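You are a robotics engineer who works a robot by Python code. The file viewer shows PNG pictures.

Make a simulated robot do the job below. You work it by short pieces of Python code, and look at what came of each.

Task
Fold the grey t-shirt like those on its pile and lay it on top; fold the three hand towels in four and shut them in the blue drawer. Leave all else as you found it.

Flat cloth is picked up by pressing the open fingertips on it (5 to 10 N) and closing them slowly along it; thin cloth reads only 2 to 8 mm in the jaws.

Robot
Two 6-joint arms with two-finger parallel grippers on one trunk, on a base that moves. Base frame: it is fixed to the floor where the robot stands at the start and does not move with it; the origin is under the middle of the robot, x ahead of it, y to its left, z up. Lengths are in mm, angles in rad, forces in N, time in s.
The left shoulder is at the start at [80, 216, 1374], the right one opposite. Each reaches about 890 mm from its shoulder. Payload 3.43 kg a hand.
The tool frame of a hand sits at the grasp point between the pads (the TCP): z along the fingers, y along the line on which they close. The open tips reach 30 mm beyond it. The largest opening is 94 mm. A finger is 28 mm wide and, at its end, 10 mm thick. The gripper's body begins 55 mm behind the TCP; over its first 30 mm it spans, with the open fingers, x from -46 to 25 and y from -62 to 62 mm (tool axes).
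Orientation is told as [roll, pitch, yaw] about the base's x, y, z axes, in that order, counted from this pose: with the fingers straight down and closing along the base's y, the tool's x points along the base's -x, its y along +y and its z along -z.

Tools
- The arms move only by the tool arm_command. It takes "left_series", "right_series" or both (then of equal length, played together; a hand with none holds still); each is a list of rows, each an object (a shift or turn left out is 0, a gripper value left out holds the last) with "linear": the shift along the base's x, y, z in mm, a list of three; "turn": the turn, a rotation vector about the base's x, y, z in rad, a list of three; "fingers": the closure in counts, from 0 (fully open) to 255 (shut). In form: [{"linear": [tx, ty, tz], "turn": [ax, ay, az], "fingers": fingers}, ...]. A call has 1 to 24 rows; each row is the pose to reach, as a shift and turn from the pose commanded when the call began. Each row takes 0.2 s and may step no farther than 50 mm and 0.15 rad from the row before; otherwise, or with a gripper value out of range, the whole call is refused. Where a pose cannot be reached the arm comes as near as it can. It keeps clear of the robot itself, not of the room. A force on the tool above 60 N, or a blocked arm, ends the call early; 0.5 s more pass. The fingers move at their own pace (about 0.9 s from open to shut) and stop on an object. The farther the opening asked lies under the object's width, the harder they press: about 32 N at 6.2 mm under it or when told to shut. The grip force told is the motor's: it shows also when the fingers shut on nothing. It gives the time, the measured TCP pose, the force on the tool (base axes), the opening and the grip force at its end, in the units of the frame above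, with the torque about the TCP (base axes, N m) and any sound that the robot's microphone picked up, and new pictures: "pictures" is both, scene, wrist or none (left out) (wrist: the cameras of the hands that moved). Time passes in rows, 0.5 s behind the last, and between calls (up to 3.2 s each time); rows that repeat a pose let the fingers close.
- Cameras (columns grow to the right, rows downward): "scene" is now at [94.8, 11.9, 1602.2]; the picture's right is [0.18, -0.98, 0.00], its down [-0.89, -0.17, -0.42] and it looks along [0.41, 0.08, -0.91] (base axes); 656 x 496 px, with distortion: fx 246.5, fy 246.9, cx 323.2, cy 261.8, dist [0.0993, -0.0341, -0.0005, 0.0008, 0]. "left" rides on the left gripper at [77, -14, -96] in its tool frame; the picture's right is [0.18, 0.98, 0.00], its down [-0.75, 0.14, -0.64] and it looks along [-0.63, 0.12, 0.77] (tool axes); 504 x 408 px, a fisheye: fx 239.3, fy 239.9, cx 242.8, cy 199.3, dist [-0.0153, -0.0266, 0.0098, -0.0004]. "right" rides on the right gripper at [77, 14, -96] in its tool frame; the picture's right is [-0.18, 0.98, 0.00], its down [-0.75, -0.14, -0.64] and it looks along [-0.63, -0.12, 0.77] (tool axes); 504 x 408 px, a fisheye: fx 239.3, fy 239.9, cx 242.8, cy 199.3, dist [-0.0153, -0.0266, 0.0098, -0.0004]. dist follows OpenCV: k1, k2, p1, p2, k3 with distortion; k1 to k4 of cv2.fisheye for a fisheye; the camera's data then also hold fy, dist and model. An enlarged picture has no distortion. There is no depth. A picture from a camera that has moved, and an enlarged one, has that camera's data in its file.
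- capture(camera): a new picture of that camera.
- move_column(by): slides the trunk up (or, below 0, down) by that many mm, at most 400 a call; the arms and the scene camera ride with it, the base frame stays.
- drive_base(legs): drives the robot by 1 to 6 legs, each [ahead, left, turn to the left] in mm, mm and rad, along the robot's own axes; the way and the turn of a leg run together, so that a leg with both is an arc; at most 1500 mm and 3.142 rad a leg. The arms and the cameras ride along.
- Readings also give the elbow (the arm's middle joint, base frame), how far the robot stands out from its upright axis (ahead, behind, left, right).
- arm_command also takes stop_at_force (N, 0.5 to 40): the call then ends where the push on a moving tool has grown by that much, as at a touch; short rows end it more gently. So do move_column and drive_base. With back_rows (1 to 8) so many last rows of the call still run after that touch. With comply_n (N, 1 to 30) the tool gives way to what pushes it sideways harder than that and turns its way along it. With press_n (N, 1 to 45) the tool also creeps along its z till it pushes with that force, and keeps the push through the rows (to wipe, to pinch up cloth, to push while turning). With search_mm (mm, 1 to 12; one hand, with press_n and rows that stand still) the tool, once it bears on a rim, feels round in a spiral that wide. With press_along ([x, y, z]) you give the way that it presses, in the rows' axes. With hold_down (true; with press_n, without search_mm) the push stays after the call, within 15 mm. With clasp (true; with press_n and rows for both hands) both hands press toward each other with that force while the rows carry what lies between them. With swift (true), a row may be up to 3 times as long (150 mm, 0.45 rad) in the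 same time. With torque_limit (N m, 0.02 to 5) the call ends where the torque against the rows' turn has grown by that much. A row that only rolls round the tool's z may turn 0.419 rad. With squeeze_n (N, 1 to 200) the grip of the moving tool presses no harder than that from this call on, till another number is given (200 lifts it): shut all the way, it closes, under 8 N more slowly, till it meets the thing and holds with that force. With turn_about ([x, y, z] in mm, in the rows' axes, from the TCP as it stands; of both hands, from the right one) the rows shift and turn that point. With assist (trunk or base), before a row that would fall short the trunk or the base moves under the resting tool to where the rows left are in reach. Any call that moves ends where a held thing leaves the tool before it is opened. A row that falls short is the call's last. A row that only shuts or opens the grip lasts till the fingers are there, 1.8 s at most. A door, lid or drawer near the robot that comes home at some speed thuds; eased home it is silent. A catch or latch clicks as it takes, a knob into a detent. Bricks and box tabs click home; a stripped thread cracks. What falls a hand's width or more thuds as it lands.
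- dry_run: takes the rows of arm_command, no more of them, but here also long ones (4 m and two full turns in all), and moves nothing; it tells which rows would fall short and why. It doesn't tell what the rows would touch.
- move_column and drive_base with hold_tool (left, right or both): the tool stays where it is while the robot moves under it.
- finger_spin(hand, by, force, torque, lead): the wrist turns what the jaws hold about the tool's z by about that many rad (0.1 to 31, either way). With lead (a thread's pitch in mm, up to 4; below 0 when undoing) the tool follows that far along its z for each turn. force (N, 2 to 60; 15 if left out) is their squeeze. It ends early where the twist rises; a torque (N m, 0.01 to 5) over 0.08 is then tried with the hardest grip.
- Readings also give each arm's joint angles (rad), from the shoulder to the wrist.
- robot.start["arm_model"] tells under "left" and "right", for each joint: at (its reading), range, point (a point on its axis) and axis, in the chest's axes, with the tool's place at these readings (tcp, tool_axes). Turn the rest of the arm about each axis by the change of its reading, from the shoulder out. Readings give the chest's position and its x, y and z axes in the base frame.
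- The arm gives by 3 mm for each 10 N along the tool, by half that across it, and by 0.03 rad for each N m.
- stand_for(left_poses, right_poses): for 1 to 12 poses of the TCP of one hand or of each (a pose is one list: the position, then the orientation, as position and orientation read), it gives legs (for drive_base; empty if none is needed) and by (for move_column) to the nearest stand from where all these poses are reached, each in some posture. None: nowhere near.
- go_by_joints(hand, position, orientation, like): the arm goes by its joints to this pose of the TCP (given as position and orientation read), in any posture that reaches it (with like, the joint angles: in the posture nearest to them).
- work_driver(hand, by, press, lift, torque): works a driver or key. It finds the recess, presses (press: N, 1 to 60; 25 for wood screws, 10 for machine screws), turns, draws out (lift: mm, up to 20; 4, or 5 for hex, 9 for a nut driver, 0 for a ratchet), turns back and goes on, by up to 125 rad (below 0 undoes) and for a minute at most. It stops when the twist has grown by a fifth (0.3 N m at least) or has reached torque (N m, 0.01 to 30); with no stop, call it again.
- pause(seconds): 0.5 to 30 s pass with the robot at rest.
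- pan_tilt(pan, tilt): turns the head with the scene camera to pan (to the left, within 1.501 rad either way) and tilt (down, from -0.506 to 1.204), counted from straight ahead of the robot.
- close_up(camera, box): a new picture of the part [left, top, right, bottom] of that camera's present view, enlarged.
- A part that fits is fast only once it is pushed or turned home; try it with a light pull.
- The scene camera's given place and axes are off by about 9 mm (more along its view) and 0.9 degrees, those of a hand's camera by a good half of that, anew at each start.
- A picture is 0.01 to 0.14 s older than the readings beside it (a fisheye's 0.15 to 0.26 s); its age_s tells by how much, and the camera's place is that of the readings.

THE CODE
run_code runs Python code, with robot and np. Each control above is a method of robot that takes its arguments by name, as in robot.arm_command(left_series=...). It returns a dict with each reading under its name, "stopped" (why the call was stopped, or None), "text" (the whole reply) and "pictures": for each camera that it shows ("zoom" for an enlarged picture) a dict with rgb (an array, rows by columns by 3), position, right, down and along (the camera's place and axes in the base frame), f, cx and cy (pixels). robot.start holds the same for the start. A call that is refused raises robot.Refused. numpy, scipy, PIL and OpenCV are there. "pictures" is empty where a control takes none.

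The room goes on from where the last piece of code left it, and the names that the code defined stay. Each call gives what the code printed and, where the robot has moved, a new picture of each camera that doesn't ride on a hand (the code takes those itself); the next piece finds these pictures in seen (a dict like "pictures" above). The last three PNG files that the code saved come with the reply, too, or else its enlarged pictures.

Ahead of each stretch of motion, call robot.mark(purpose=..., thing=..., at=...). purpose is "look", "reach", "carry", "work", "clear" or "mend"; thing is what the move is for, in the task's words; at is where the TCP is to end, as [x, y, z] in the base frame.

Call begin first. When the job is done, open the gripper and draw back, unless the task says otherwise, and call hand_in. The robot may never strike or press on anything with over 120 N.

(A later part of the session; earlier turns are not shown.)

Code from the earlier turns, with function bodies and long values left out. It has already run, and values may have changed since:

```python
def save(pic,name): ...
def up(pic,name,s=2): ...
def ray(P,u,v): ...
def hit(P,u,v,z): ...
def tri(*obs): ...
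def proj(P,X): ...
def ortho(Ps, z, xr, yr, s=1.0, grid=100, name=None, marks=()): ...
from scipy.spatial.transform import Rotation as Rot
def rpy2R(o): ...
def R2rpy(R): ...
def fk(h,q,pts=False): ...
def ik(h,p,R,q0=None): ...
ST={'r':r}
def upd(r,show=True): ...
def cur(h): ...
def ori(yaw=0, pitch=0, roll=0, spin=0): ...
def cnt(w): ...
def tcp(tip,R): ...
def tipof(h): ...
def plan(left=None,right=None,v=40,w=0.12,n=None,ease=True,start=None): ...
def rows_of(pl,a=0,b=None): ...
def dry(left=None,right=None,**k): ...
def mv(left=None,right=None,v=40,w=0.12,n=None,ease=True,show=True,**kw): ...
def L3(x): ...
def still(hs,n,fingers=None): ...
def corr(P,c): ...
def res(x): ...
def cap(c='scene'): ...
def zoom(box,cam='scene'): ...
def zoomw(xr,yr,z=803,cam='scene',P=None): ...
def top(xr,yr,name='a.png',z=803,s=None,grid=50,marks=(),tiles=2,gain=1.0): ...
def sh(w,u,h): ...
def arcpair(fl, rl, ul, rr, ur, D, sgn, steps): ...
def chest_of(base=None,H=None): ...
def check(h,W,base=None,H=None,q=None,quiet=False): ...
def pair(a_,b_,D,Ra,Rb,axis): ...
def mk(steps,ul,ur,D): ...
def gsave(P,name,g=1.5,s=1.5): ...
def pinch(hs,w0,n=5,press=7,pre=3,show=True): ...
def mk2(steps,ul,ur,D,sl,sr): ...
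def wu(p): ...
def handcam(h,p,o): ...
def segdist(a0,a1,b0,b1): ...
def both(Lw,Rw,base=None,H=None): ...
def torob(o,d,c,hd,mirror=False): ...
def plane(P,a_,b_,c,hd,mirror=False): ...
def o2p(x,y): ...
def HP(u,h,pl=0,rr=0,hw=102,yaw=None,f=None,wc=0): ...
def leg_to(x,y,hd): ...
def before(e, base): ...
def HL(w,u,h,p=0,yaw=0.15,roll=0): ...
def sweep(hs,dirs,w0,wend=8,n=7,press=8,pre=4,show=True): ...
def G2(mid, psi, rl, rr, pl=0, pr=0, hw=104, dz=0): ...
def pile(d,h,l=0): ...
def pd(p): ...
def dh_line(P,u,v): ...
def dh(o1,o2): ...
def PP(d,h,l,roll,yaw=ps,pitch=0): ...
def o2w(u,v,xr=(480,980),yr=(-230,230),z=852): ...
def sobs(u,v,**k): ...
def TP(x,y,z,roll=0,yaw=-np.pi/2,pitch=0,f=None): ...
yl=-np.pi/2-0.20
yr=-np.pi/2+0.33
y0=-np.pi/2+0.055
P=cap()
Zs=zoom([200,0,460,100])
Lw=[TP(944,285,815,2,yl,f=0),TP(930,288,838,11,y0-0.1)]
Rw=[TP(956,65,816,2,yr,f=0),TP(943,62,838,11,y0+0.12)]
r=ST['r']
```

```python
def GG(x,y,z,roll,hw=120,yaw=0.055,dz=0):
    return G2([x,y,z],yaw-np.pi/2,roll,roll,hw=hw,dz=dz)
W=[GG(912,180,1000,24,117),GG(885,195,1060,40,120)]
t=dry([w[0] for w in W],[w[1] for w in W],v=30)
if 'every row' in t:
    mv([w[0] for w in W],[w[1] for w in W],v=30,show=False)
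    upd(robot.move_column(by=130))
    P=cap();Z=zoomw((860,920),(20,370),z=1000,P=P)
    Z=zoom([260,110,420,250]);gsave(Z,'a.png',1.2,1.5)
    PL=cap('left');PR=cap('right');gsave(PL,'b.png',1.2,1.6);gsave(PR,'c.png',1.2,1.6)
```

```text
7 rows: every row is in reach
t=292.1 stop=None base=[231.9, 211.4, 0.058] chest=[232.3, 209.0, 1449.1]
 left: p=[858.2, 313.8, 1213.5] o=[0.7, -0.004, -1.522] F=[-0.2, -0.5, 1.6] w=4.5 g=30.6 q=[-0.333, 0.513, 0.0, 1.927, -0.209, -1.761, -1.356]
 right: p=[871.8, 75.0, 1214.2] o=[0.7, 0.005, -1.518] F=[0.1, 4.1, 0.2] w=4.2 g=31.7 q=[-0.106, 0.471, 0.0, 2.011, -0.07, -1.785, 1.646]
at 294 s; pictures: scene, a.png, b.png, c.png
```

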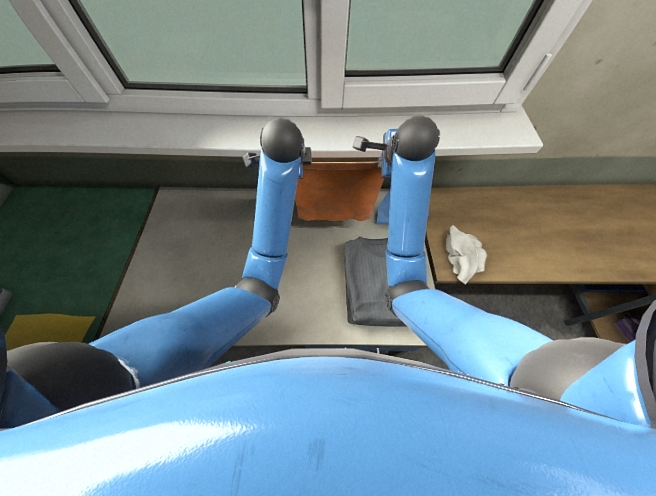

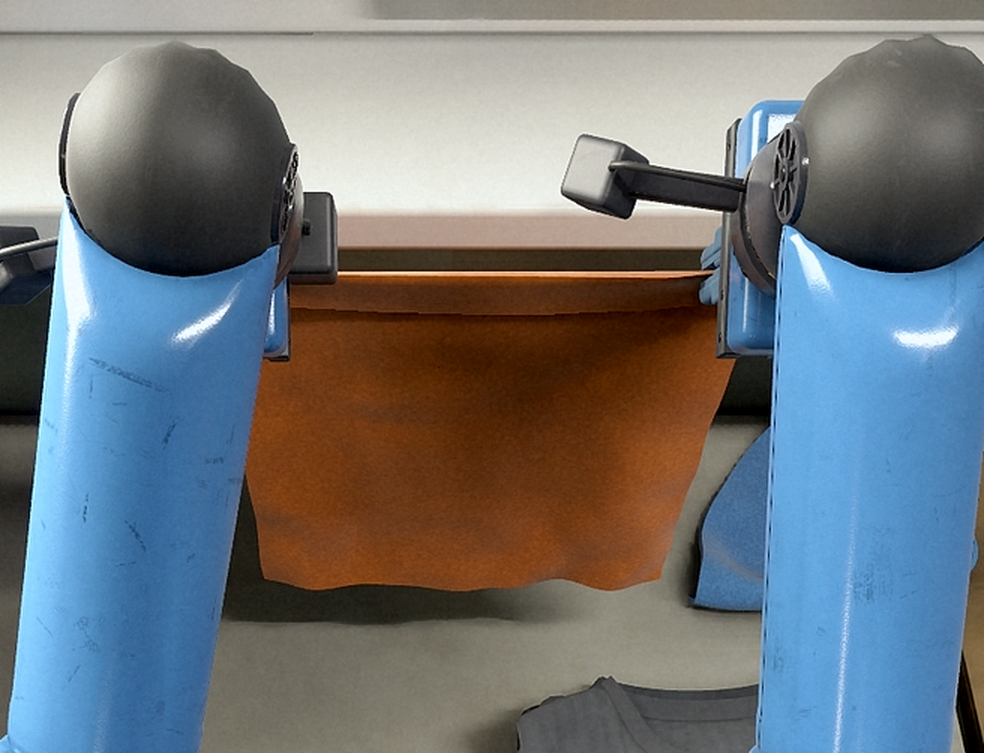

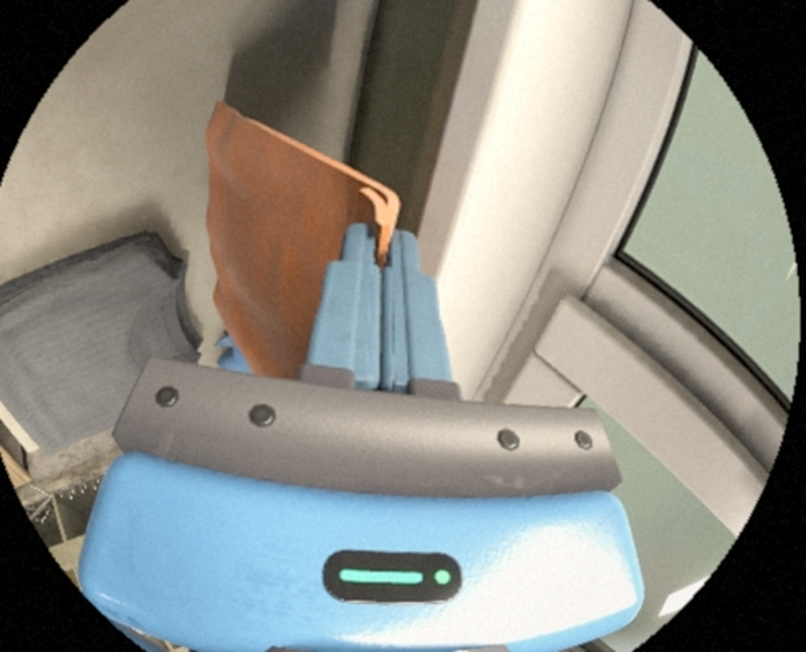

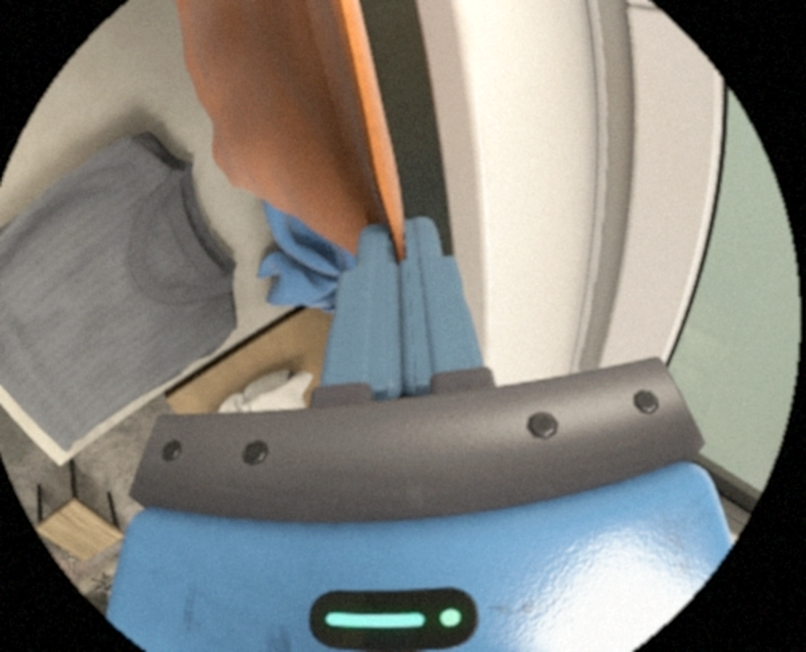

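```python
print(tipof('left'),tipof('right'))
print(tri((Z,263/1.5,578/1.5),(PL,220/1.6,101/1.6)))
print(tri((Z,660/1.5,579/1.5),(PR,245/1.6,188/1.6)))
print(tri((Z,660/1.5,579/1.5),(PR,232/1.6,184/1.6)))
gsave(zoom([190,80,290,180],'left'),'a.png',1.2,1.5)
```

```text
[ 877.508  314.651 1190.555] [ 891.094   76.134 1191.255]
(array([895.4, 334.5, 921.8]), [2.1, 2.1])
(array([920.1,  57.4, 905.9]), [3.8, 3.8])
(array([903.7,  66.3, 925.8]), [1.0, 1.0])
at 294 s; pictures: a.png
```

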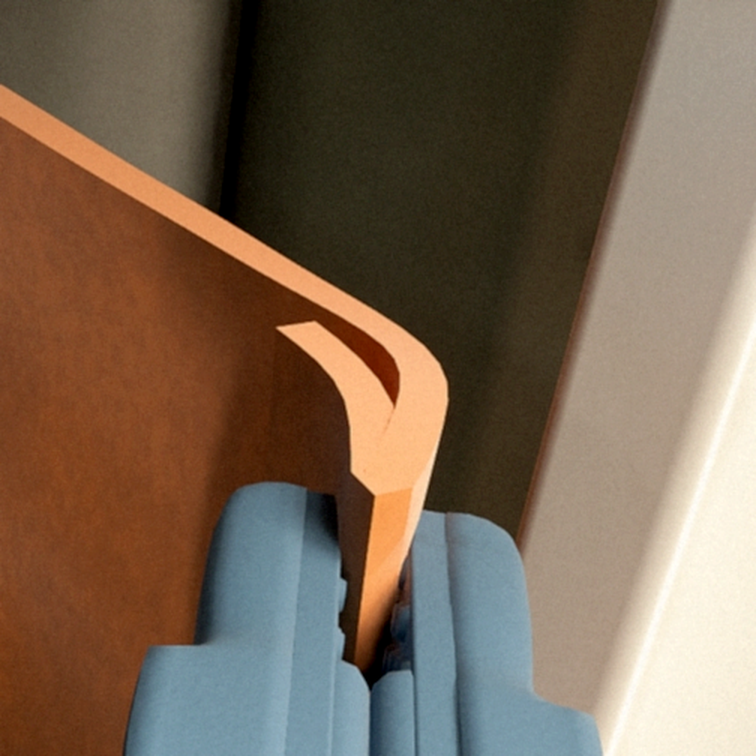

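```python
def slay(xe,yc,Lh=272,se=43,hw=119,yaw=0.055,zt=802):
    e=np.array([np.cos(yaw),np.sin(yaw)])
    def g(d,h,roll): 
        p=np.array([xe,yc])+d*e;return GG(p[0],p[1],zt+h,roll,hw,yaw)
    half=(Lh+se-10)/2
    A=[g(-42,Lh+22,42),g(-22,Lh-2,40),g(25,Lh-22,37),g(95,Lh-88,30),g(half+8,Lh-half-5,22)]
    B=[g(half+28,Lh-half-26,18),g(half-15,Lh-half-32,15),g(se+42,62,10),g(se+6,30,3),g(se-2,20,0)]
    return A,B,g
S2=(80,370,0.055)
A,B,g=slay(545,385)
both([w[0] for w in A+B],[w[1] for w in A+B],base=S2,H=1449)
print(leg_to(*S2))
```

```text
err 0.0 0.0 [-0.52 -0.23  2.53 -0.34 -1.63 -1.19] [-0.43 -0.26  2.55 -0.29 -1.6   1.89] gap 238 elb z 1088 1090
err 0.0 0.0 [-0.47 -0.2   2.43 -0.29 -1.59 -1.21] [-0.39 -0.23  2.45 -0.24 -1.57  1.87] gap 238 elb z 1087 1088
err 0.0 0.0 [-0.38 -0.08  2.27 -0.22 -1.58 -1.26] [-0.31 -0.09  2.29 -0.18 -1.57  1.82] gap 238 elb z 1085 1085
err 0.0 0.0 [-0.29  0.1   1.89 -0.14 -1.49 -1.31] [-0.23  0.09  1.91 -0.12 -1.49  1.78] gap 238 elb z 1092 1091
err 0.0 0.0 [-0.23  0.33  1.41 -0.09 -1.36 -1.34] [-0.19  0.31  1.43 -0.07 -1.37  1.76] gap 238 elb z 1118 1116
err 0.0 0.0 [-0.21  0.43  1.2  -0.07 -1.33 -1.35] [-0.17  0.42  1.22 -0.05 -1.33  1.75] gap 238 elb z 1136 1133
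err 0.0 0.0 [-0.23  0.34  1.34 -0.06 -1.42 -1.34] [-0.18  0.32  1.36 -0.05 -1.43  1.76] gap 238 elb z 1119 1117
err 0.0 0.0 [-0.24  0.24  1.41 -0.04 -1.48 -1.33] [-0.2   0.23  1.43 -0.03 -1.49  1.77] gap 238 elb z 1106 1105
err 0.0 0.0 [-0.25  0.23  1.34 -0.01 -1.52 -1.32] [-0.2   0.21  1.36 -0.01 -1.52  1.77] gap 238 elb z 1105 1103
err 0.0 0.0 [-0.25  0.24  1.29  0.   -1.53 -1.32] [-0.2   0.23  1.31 -0.   -1.54  1.77] gap 238 elb z 1107 1105
[-143.0, 169.3, -0.003]
at 294 s; pictures: none, as the robot has not moved
```

```python
S2=(55,385,0.055)
robot.mark(purpose='carry',thing='orange hand towel to the free table',at=[690,370,1213])
upd(robot.drive_base(legs=[leg_to(*S2)]))
t=dry([w[0] for w in A+B],[w[1] for w in A+B],v=28)
print(tipof('left'),tipof('right'))
```

```text
t=296.7 stop=None base=[54.0, 386.9, 0.06] chest=[53.0, 386.0, 1449.2]
 left: p=[679.4, 489.7, 1214.6] o=[0.702, -0.005, -1.524] F=[0.4, -2.0, 0.1] w=4.5 g=30.3 q=[-0.333, 0.515, 0.0, 1.927, -0.208, -1.763, -1.356]
 right: p=[692.6, 251.0, 1215.7] o=[0.702, 0.005, -1.52] F=[-0.1, 3.3, -0.4] w=4.2 g=32.2 q=[-0.106, 0.471, 0.0, 2.012, -0.07, -1.785, 1.646]
27 rows: every row is in reach
[ 698.757  490.492 1191.694] [ 711.942  252.098 1192.794]
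at 298 s; pictures: scene
```

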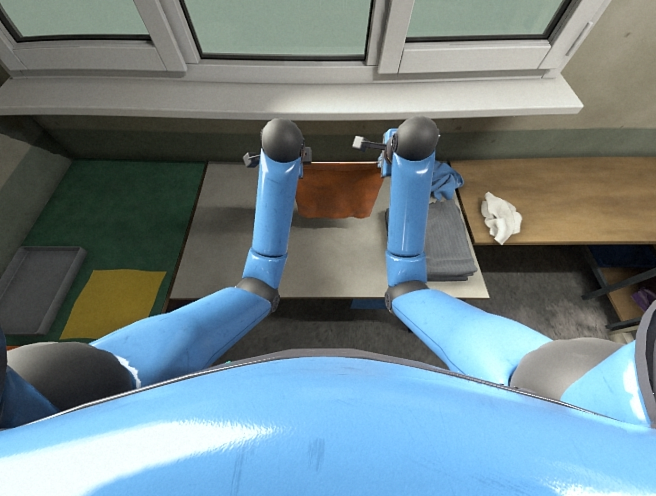

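```python
A,B,g=slay(545,380,hw=118)
robot.mark(purpose='work',thing='orange hand towel: first fold',at=L3(B[-1][1][0]))
A=[g(40,345,41)]+A
mv([w[0] for w in A],[w[1] for w in A],v=26)
Ps=top((480,800),(180,580),'a.png',z=805,gain=1.2)
PL=cap('left');PR=cap('right');gsave(PL,'b.png',1.2,1.6);gsave(PR,'c.png',1.2,1.6)
```

```text
t=303.2 stop=None base=[54.1, 386.7, 0.06] chest=[54.7, 384.4, 1449.1]
 left: p=[688.5, 504.7, 943.3] o=[0.38, 0.002, -1.518] F=[1.1, 1.1, 1.2] w=4.2 g=30.4 q=[-0.265, 0.419, 0.0, 1.271, -0.101, -1.321, -1.304]
 right: p=[702.1, 269.2, 943.4] o=[0.382, -0.002, -1.518] F=[0.0, 2.3, 0.5] w=4.2 g=32.5 q=[-0.134, 0.379, 0.0, 1.333, -0.054, -1.332, 1.71]
 left joints allow a turn about the tool's z of: [1.571, -4.189]
 right joints allow a turn about the tool's z of: [1.222, -4.712]
at 303 s; pictures: scene, a.png, b.png, c.png
```

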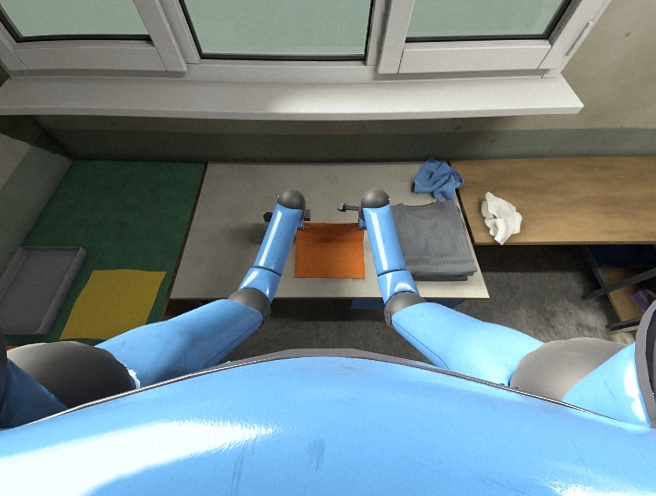

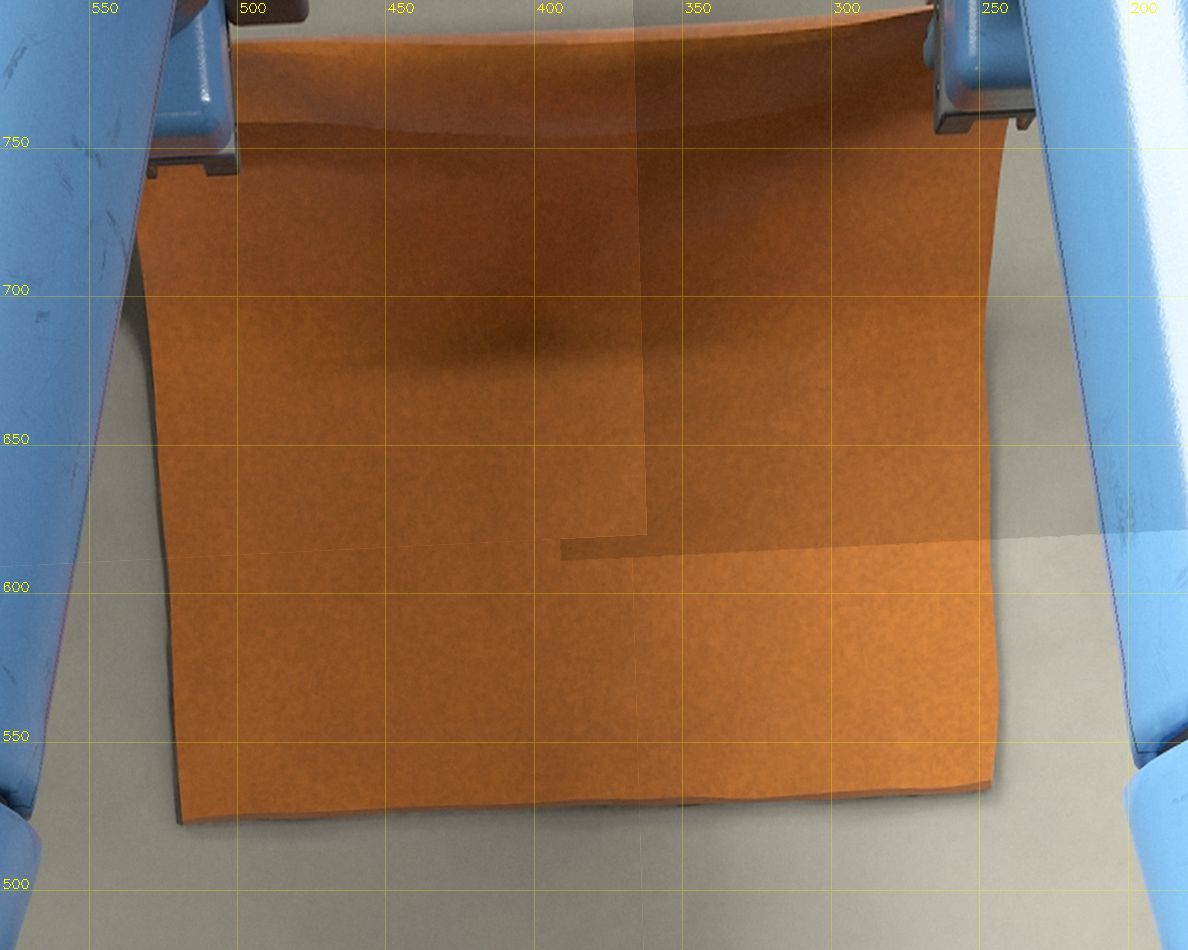

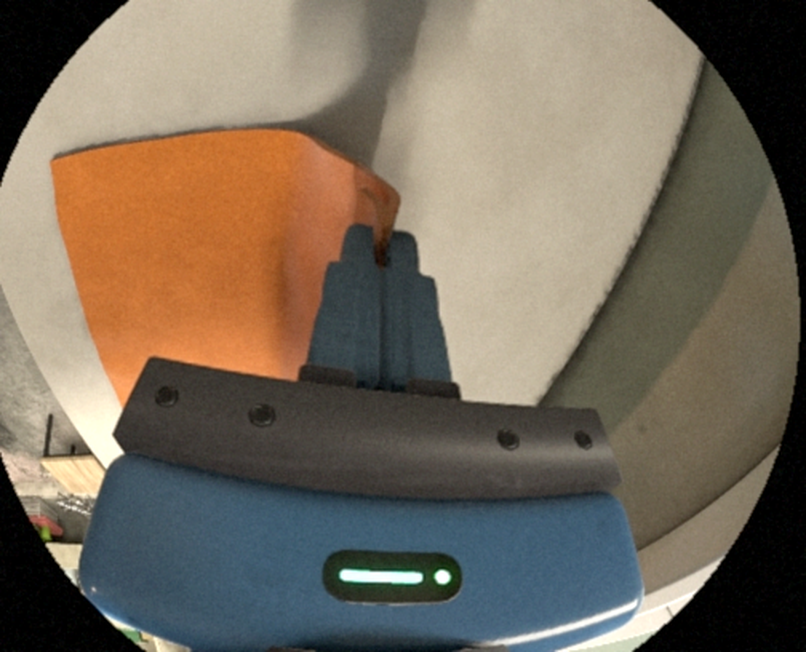

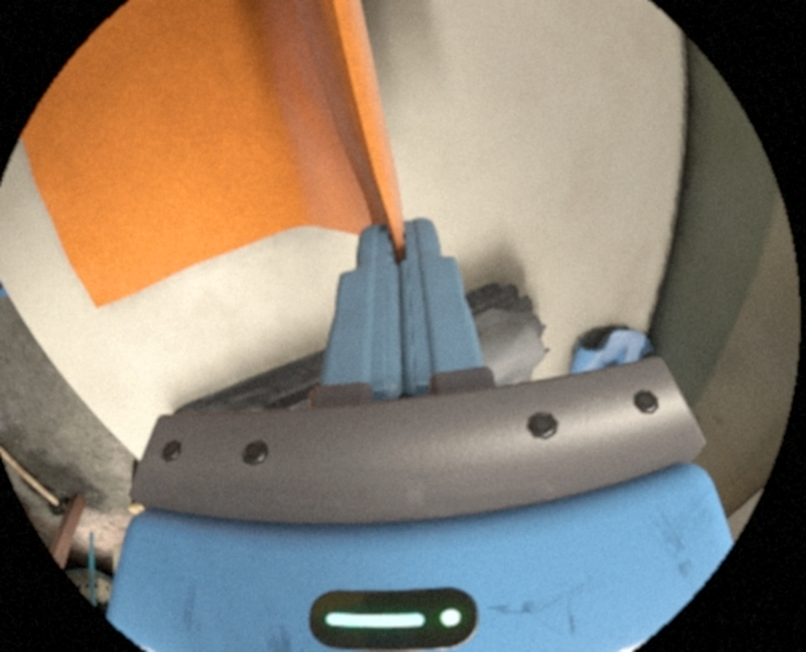

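```python
A,B,g=slay(529,381,Lh=279,hw=118,yaw=0.047)
B=[g(140,100,17),g(92,66,10),g(55,32,3),g(43,20,0)]
mv([w[0] for w in B],[w[1] for w in B],v=22)
Ps=top((480,800),(180,580),'a.png',z=808,gain=1.2,tiles=1)
PL=cap('left');PR=cap('right');gsave(zoom([130,50,400,230],'left'),'b.png',1.2,1.6);gsave(PR,'c.png',1.2,1.6)
```

```text
t=306.2 stop=None base=[54.1, 386.7, 0.06] chest=[54.3, 384.4, 1449.1]
 left: p=[566.9, 501.6, 852.2] o=[0.003, -0.002, -1.518] F=[0.2, -0.5, 2.0] w=4.2 g=29.8 q=[-0.283, 0.295, 0.0, 1.216, 0.0, -1.506, -1.293]
 right: p=[577.0, 265.8, 852.2] o=[0.0, 0.005, -1.524] F=[2.0, 1.7, -0.2] w=4.2 g=31.7 q=[-0.152, 0.246, 0.0, 1.285, 0.005, -1.531, 1.731]
 left joints allow a turn about the tool's z of: [1.571, -4.189]
 right joints allow a turn about the tool's z of: [1.222, -4.712]
at 306 s; pictures: scene, a.png, b.png, c.png
```

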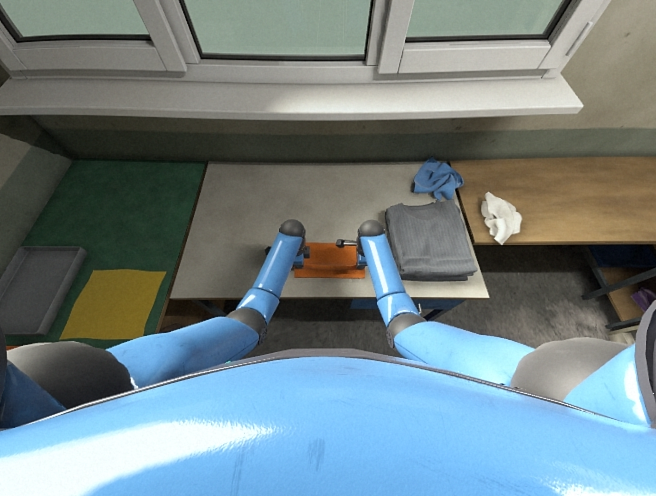

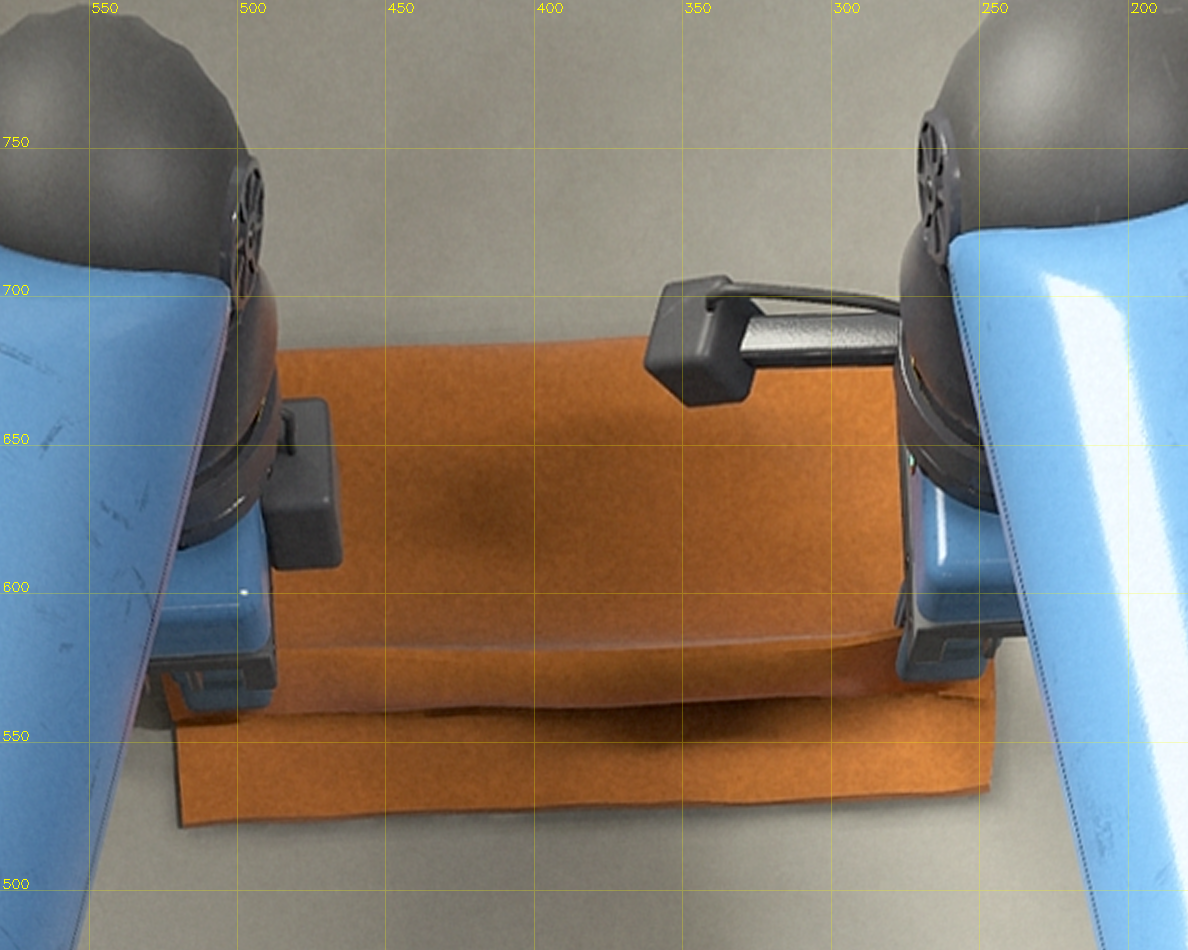

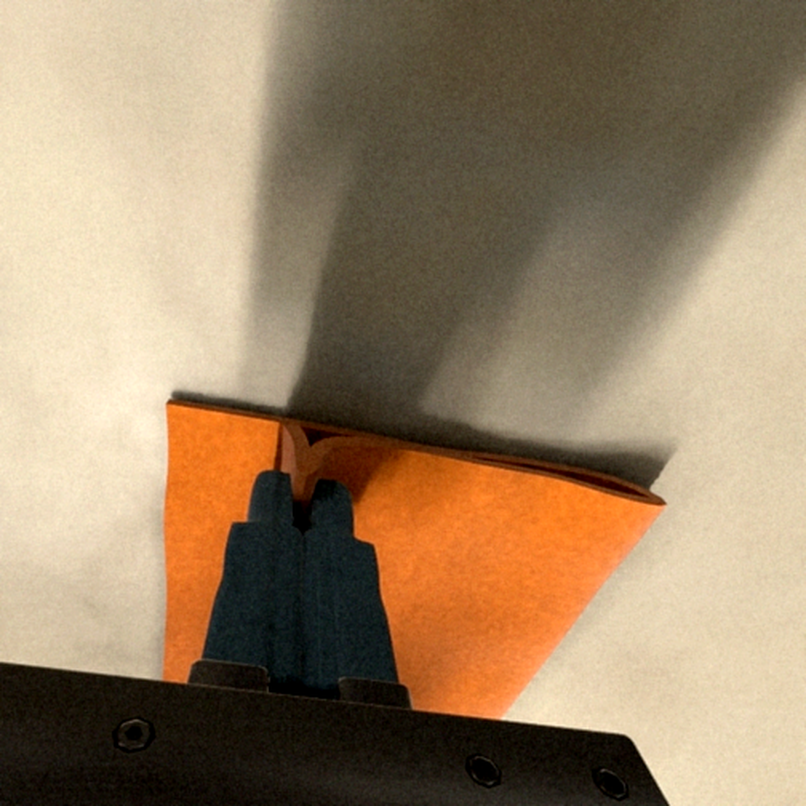

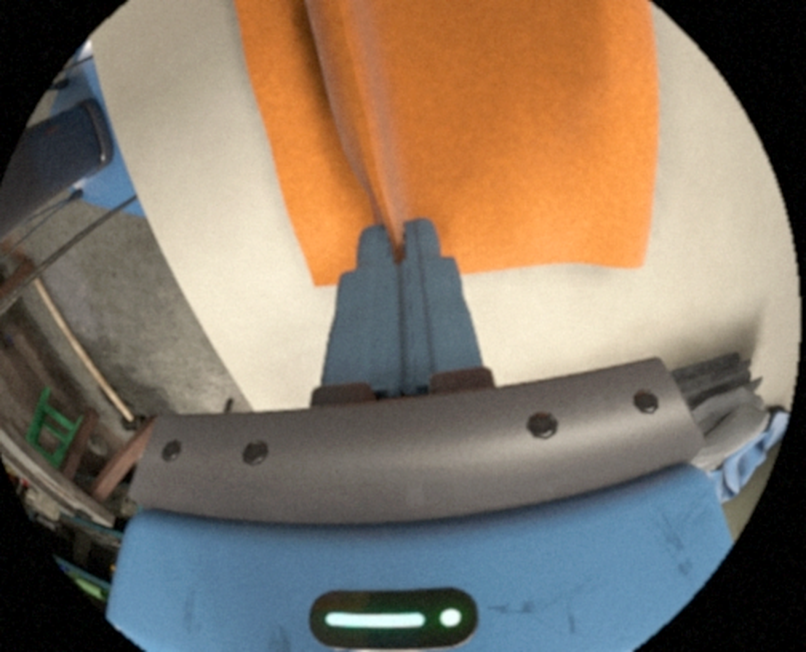

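```python
robot.mark(purpose='clear',thing='orange hand towel',at=[560,381,900])
def release(g,se=43,h=10.5,w=48):
    W=[g(se,h+3,0),g(se,h,0),g(se-6,h,0),g(se-15,h,0),g(se-(w-4)/2,h,0),g(se-(w-4)/2,h+1,0)]
    fs=[255,cnt(12),cnt(28),cnt(w),cnt(w),cnt(w)]
    kw={}
    for i,hd in enumerate(('left','right')):
        p0,R0=cur(hd)
        kw[hd+'_series']=[{'linear':L3(x[i][0]-p0),'turn':[float(a) for a in Rot.from_matrix(x[i][1]@R0.as_matrix().T if hasattr(R0,'as_matrix') else x[i][1]@R0.T).as_rotvec()],'fingers':f} for x,f in zip(W,fs)]
    return upd(robot.arm_command(**kw))
release(g)
Ps=top((480,800),(180,580),'a.png',z=808,gain=1.2,tiles=1)
gsave(zoom([130,50,400,230],'left'),'b.png',1.2,1.6);gsave(cap('right'),'c.png',1.2,1.6)
```

```text
t=307.9 stop=None base=[54.2, 386.7, 0.06] chest=[54.9, 384.3, 1449.1]
 left: p=[544.5, 500.1, 844.0] o=[-0.002, 0.004, -1.525] F=[-0.5, -0.7, 0.3] w=48.3 g=0.1 q=[-0.298, 0.236, 0.0, 1.276, -0.003, -1.513, -1.283]
 right: p=[555.7, 263.9, 843.5] o=[0.003, 0.0, -1.524] F=[1.5, -0.5, 0.3] w=48.3 g=0.0 q=[-0.162, 0.183, 0.0, 1.344, -0.002, -1.524, 1.742]
 left joints allow a turn about the tool's z of: [1.571, -4.189]
 right joints allow a turn about the tool's z of: [1.222, -4.712]
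at 308 s; pictures: scene, a.png, b.png, c.png
```

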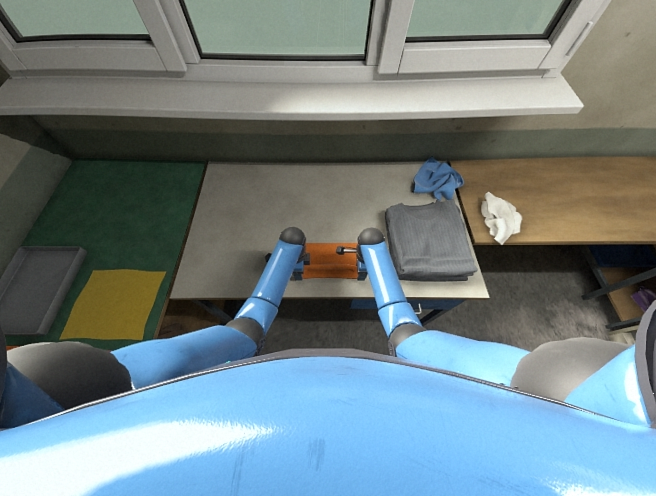

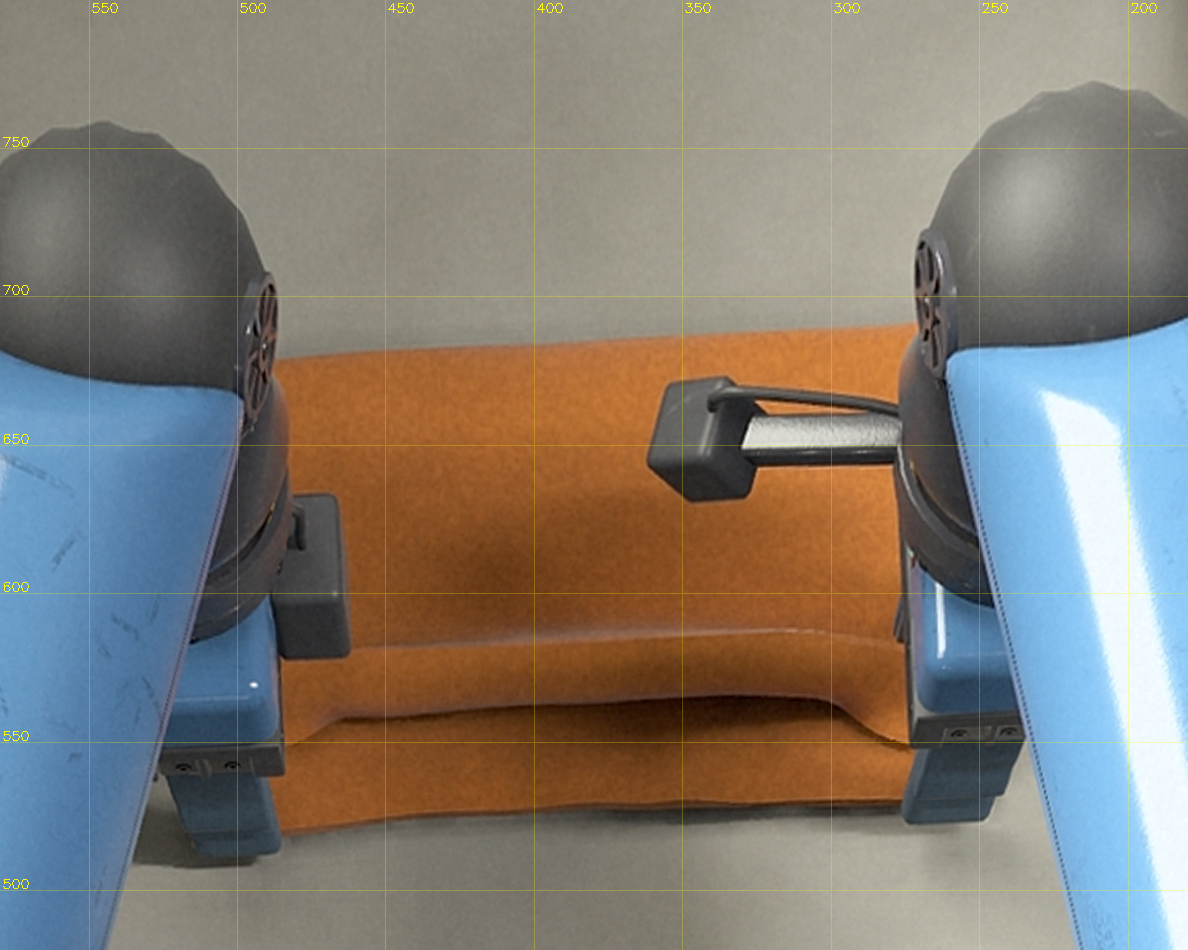

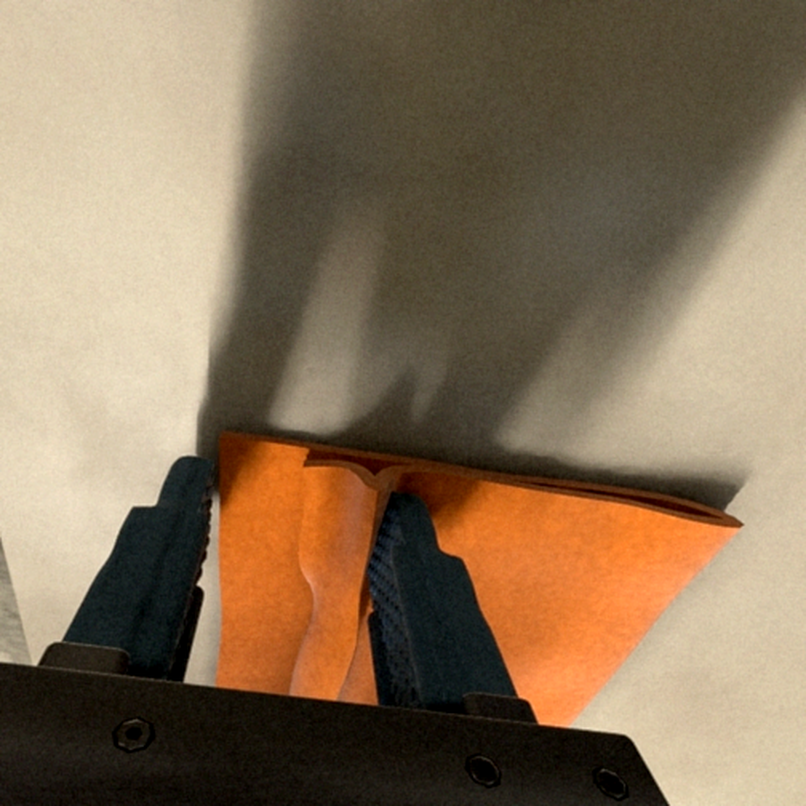

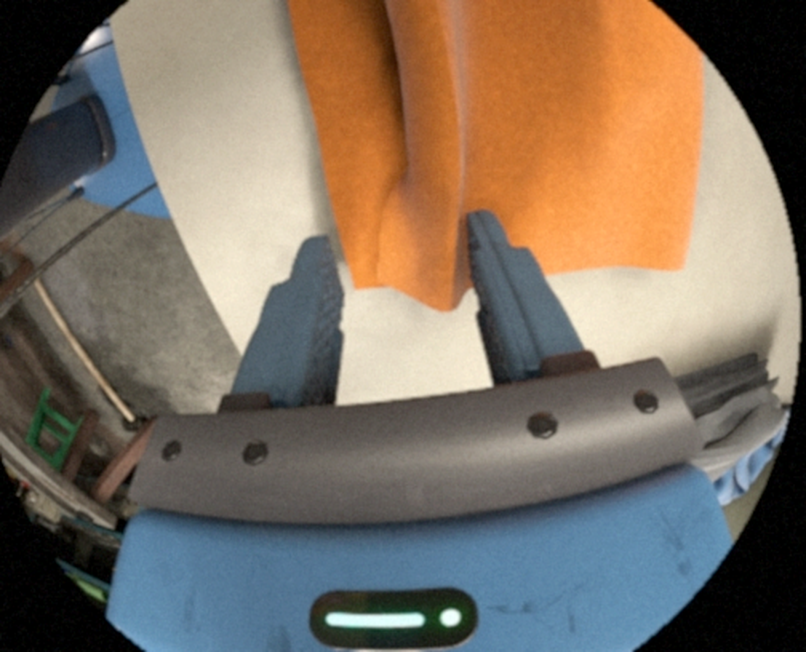

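```python
robot.mark(purpose='mend',thing='orange hand towel: flatten the pinch ridge',at=[565,381,838])
def rows2(W,fs,hands=('left','right')):
    kw={}
    for i,hd in enumerate(hands):
        p0,R0=cur(hd);R0=R0.as_matrix() if hasattr(R0,'as_matrix') else R0
        kw[hd+'_series']=[dict({'linear':L3(x[i][0]-p0),'turn':[float(a) for a in Rot.from_matrix(x[i][1]@R0.T).as_rotvec()]},**({} if f is None else {'fingers':int(f)})) for x,f in zip(W,fs)]
    return kw
W=[g(24,24,0),g(32,27,0),g(39,27,0),g(39.5,24,0),g(39.5,12,0),g(39.5,5.5,0)]
upd(robot.arm_command(**rows2(W,[None,cnt(28),cnt(15),cnt(15),cnt(15),cnt(15)])))
gsave(zoom([130,50,400,230],'left'),'b.png',1.2,1.6);gsave(cap('right'),'c.png',1.2,1.6)
```

```text
t=309.5 stop=None base=[54.1, 386.7, 0.06] chest=[53.0, 384.3, 1449.3]
 left: p=[562.1, 501.0, 838.6] o=[0.0, -0.002, -1.525] F=[0.8, 0.6, 3.7] w=15.3 g=0.1 q=[-0.284, 0.295, 0.0, 1.171, 0.003, -1.466, -1.299]
 right: p=[574.1, 265.5, 839.8] o=[0.0, -0.002, -1.524] F=[-0.2, -0.1, 5.4] w=15.3 g=0.2 q=[-0.155, 0.25, 0.0, 1.241, 0.0, -1.491, 1.735]
 left joints allow a turn about the tool's z of: [1.571, -4.189]
 right joints allow a turn about the tool's z of: [1.222, -4.712]
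at 309 s; pictures: scene, b.png, c.png
```

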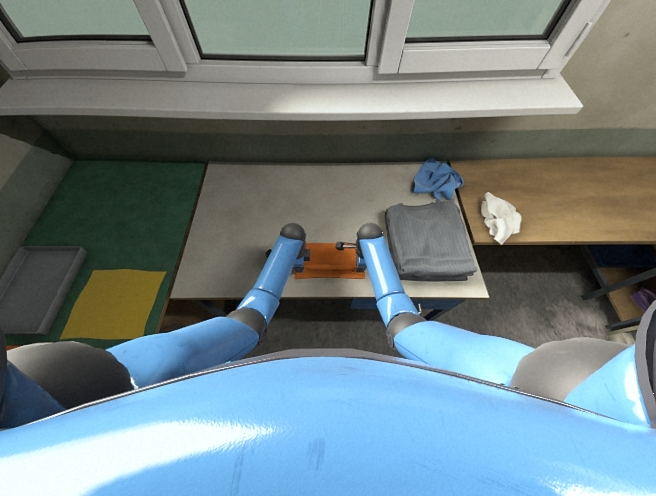

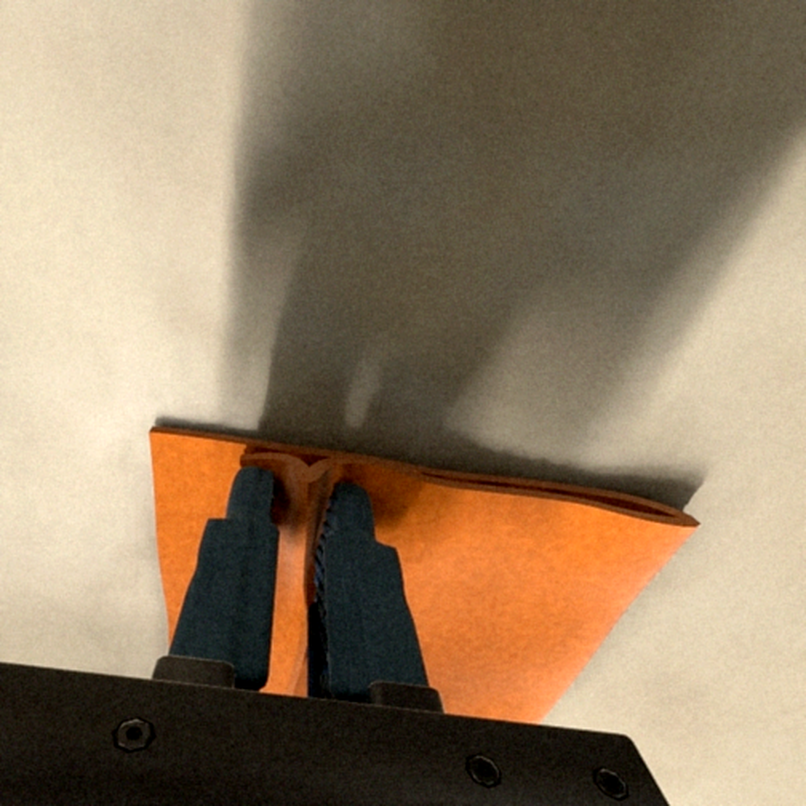

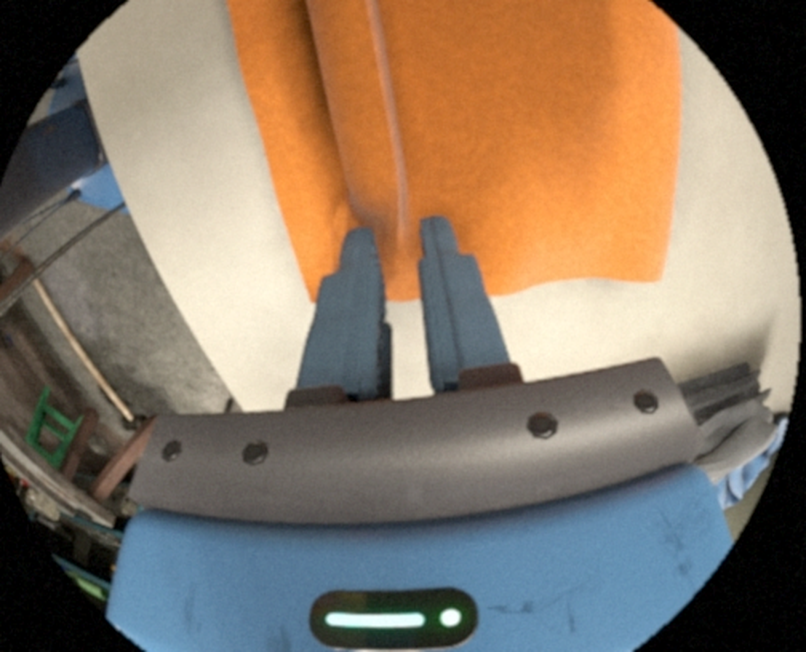

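```python
ws=[21,27,33,39,39]
W=[g(39.5-(x-15)/2,6.0,0) for x in [18,24,30,36,39]]
upd(robot.arm_command(**rows2(W,[cnt(x) for x in ws])))
Ps=top((480,800),(180,580),'a.png',z=808,gain=1.2,tiles=1)
gsave(zoom([130,50,400,230],'left'),'b.png',1.2,1.6);gsave(cap('right'),'c.png',1.2,1.6)
```

```text
t=310.9 stop=None base=[54.2, 386.7, 0.06] chest=[54.0, 384.5, 1449.1]
 left: p=[551.0, 500.3, 837.9] o=[0.005, -0.004, -1.526] F=[1.1, 1.3, 3.4] w=39.0 g=0.7 q=[-0.293, 0.255, 0.0, 1.227, 0.002, -1.477, -1.29]
 right: p=[564.0, 264.9, 837.9] o=[0.003, 0.0, -1.524] F=[2.4, 0.6, 5.2] w=38.7 g=0.0 q=[-0.159, 0.215, 0.0, 1.285, 0.0, -1.496, 1.738]
 left joints allow a turn about the tool's z of: [1.571, -4.189]
 right joints allow a turn about the tool's z of: [1.222, -4.712]
at 311 s; pictures: scene, a.png, b.png, c.png
```

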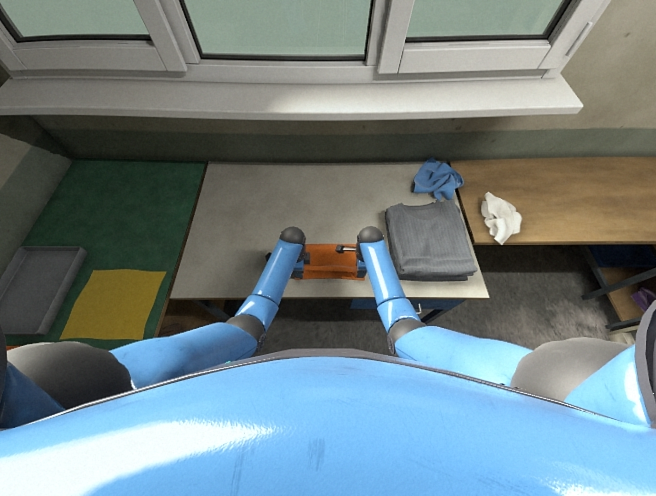

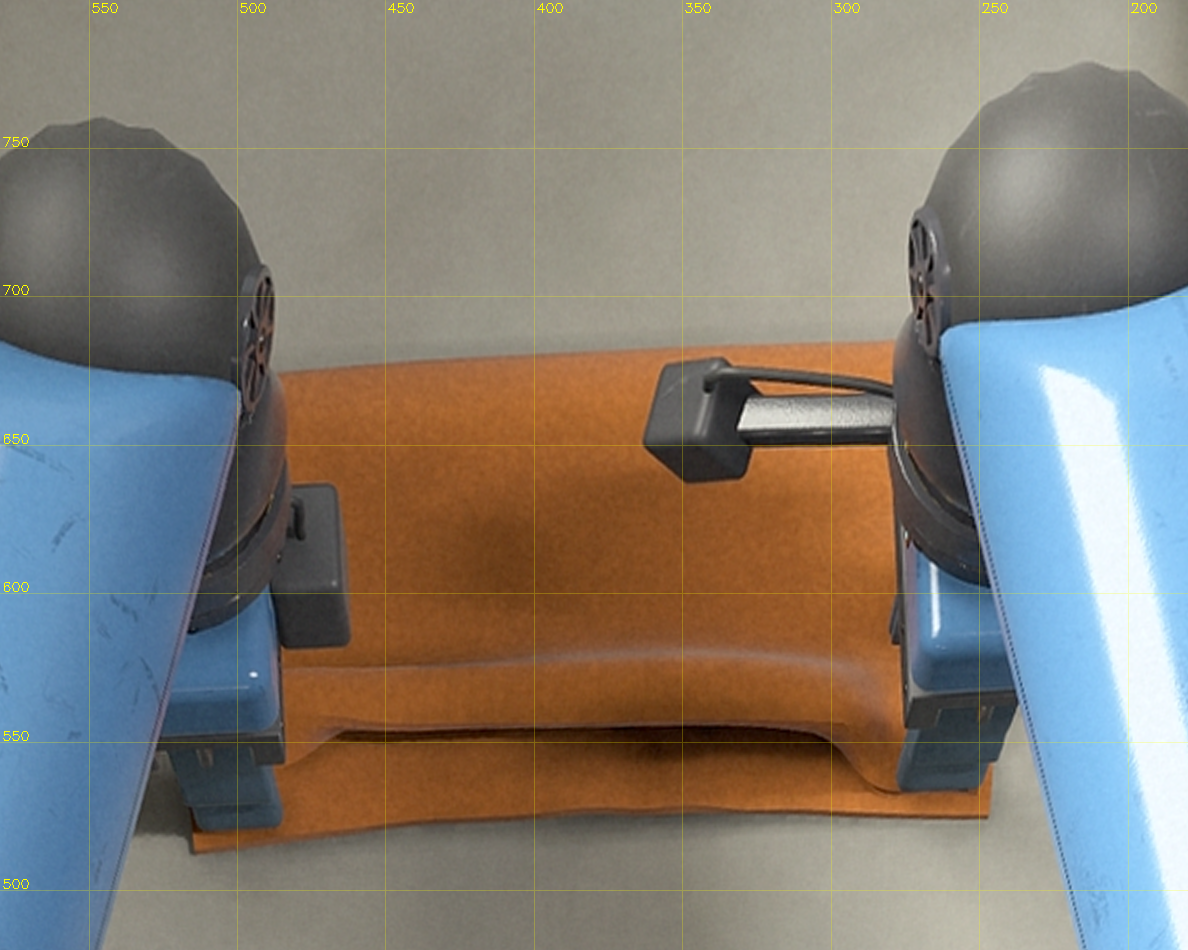

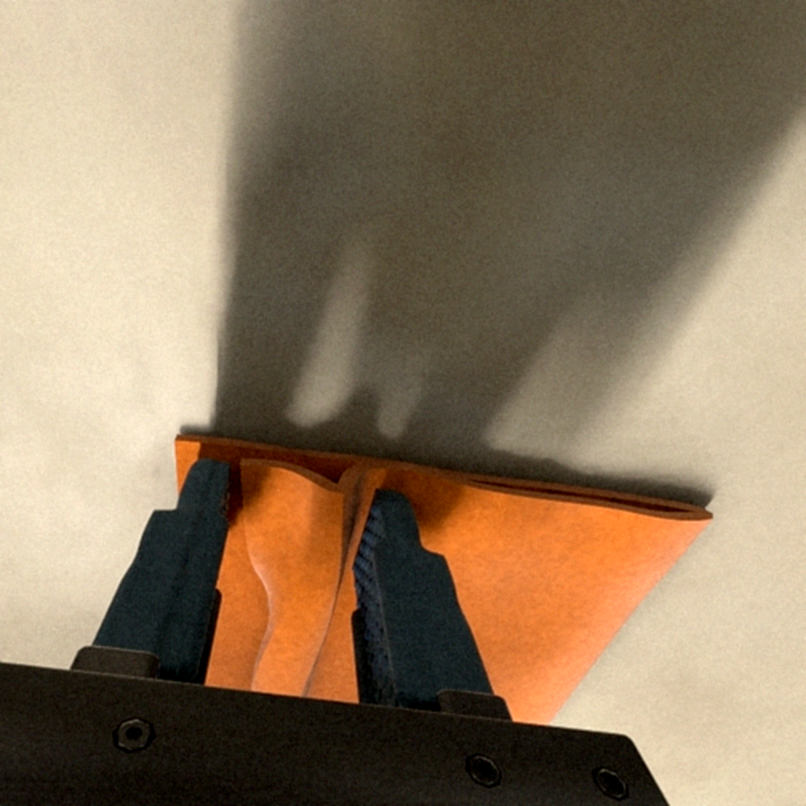

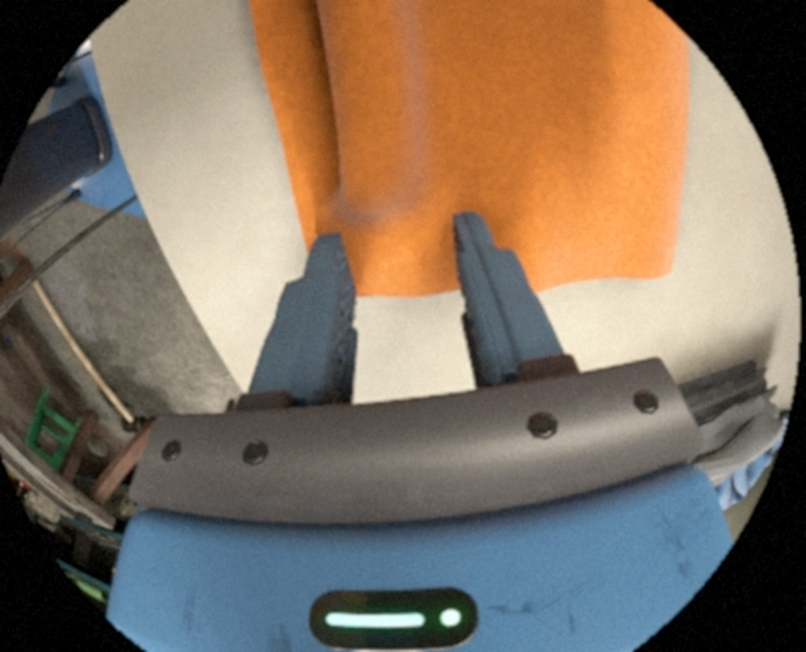

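```python
def gl(d,h,ll,lr,roll=0,xe=529,yc=381,yaw=0.047):
    e=np.array([np.cos(yaw),np.sin(yaw)]);n=np.array([-e[1],e[0]]);o=[]
    for l in (ll,lr):
        p=np.array([xe,yc])+d*e+l*n;o.append(TP(p[0],p[1],802+h,roll,yaw-np.pi/2))
    return o
W=[gl(27,26,116,-116),gl(26,38,100,-88),gl(26,30,88,-60),gl(28,22,88,-60),gl(36,13,88,-60),gl(43,7.5,88,-60),gl(40,7,88,-60),gl(17,7,88,-60),gl(14,16,88,-60),gl(10,45,100,-80)]
L_=[w[0] for w in W];R_=[w[1] for w in W];L_[1]+=(255,);R_[1]+=(255,);L_[0]+=(255,);R_[0]+=(255,)
t=dry(L_,R_,v=12)
if 'every row' in t:
    mv(L_,R_,v=12)
    Ps=top((480,800),(180,580),'a.png',z=808,gain=1.2,tiles=1)
    gsave(zoom([130,50,400,230],'left'),'b.png',1.2,1.6);gsave(cap('right'),'c.png',1.2,1.6)
```

```text
17 rows: every row is in reach
t=314.7 stop=None base=[54.1, 386.7, 0.06] chest=[54.6, 384.4, 1449.1]
 left: p=[534.4, 481.4, 875.7] o=[-0.002, 0.004, -1.524] F=[0.7, 0.0, 0.7] w=5.1 g=25.5 q=[-0.347, 0.209, 0.0, 1.41, -0.003, -1.621, -1.234]
 right: p=[540.6, 300.7, 874.5] o=[-0.007, 0.002, -1.524] F=[-0.3, 0.7, -0.9] w=0.0 g=24.8 q=[-0.255, 0.166, 0.0, 1.464, 0.003, -1.637, 1.834]
 left joints allow a turn about the tool's z of: [1.745, -4.189]
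 right joints allow a turn about the tool's z of: [1.047, -4.712]
at 315 s; pictures: scene, a.png, b.png, c.png
```

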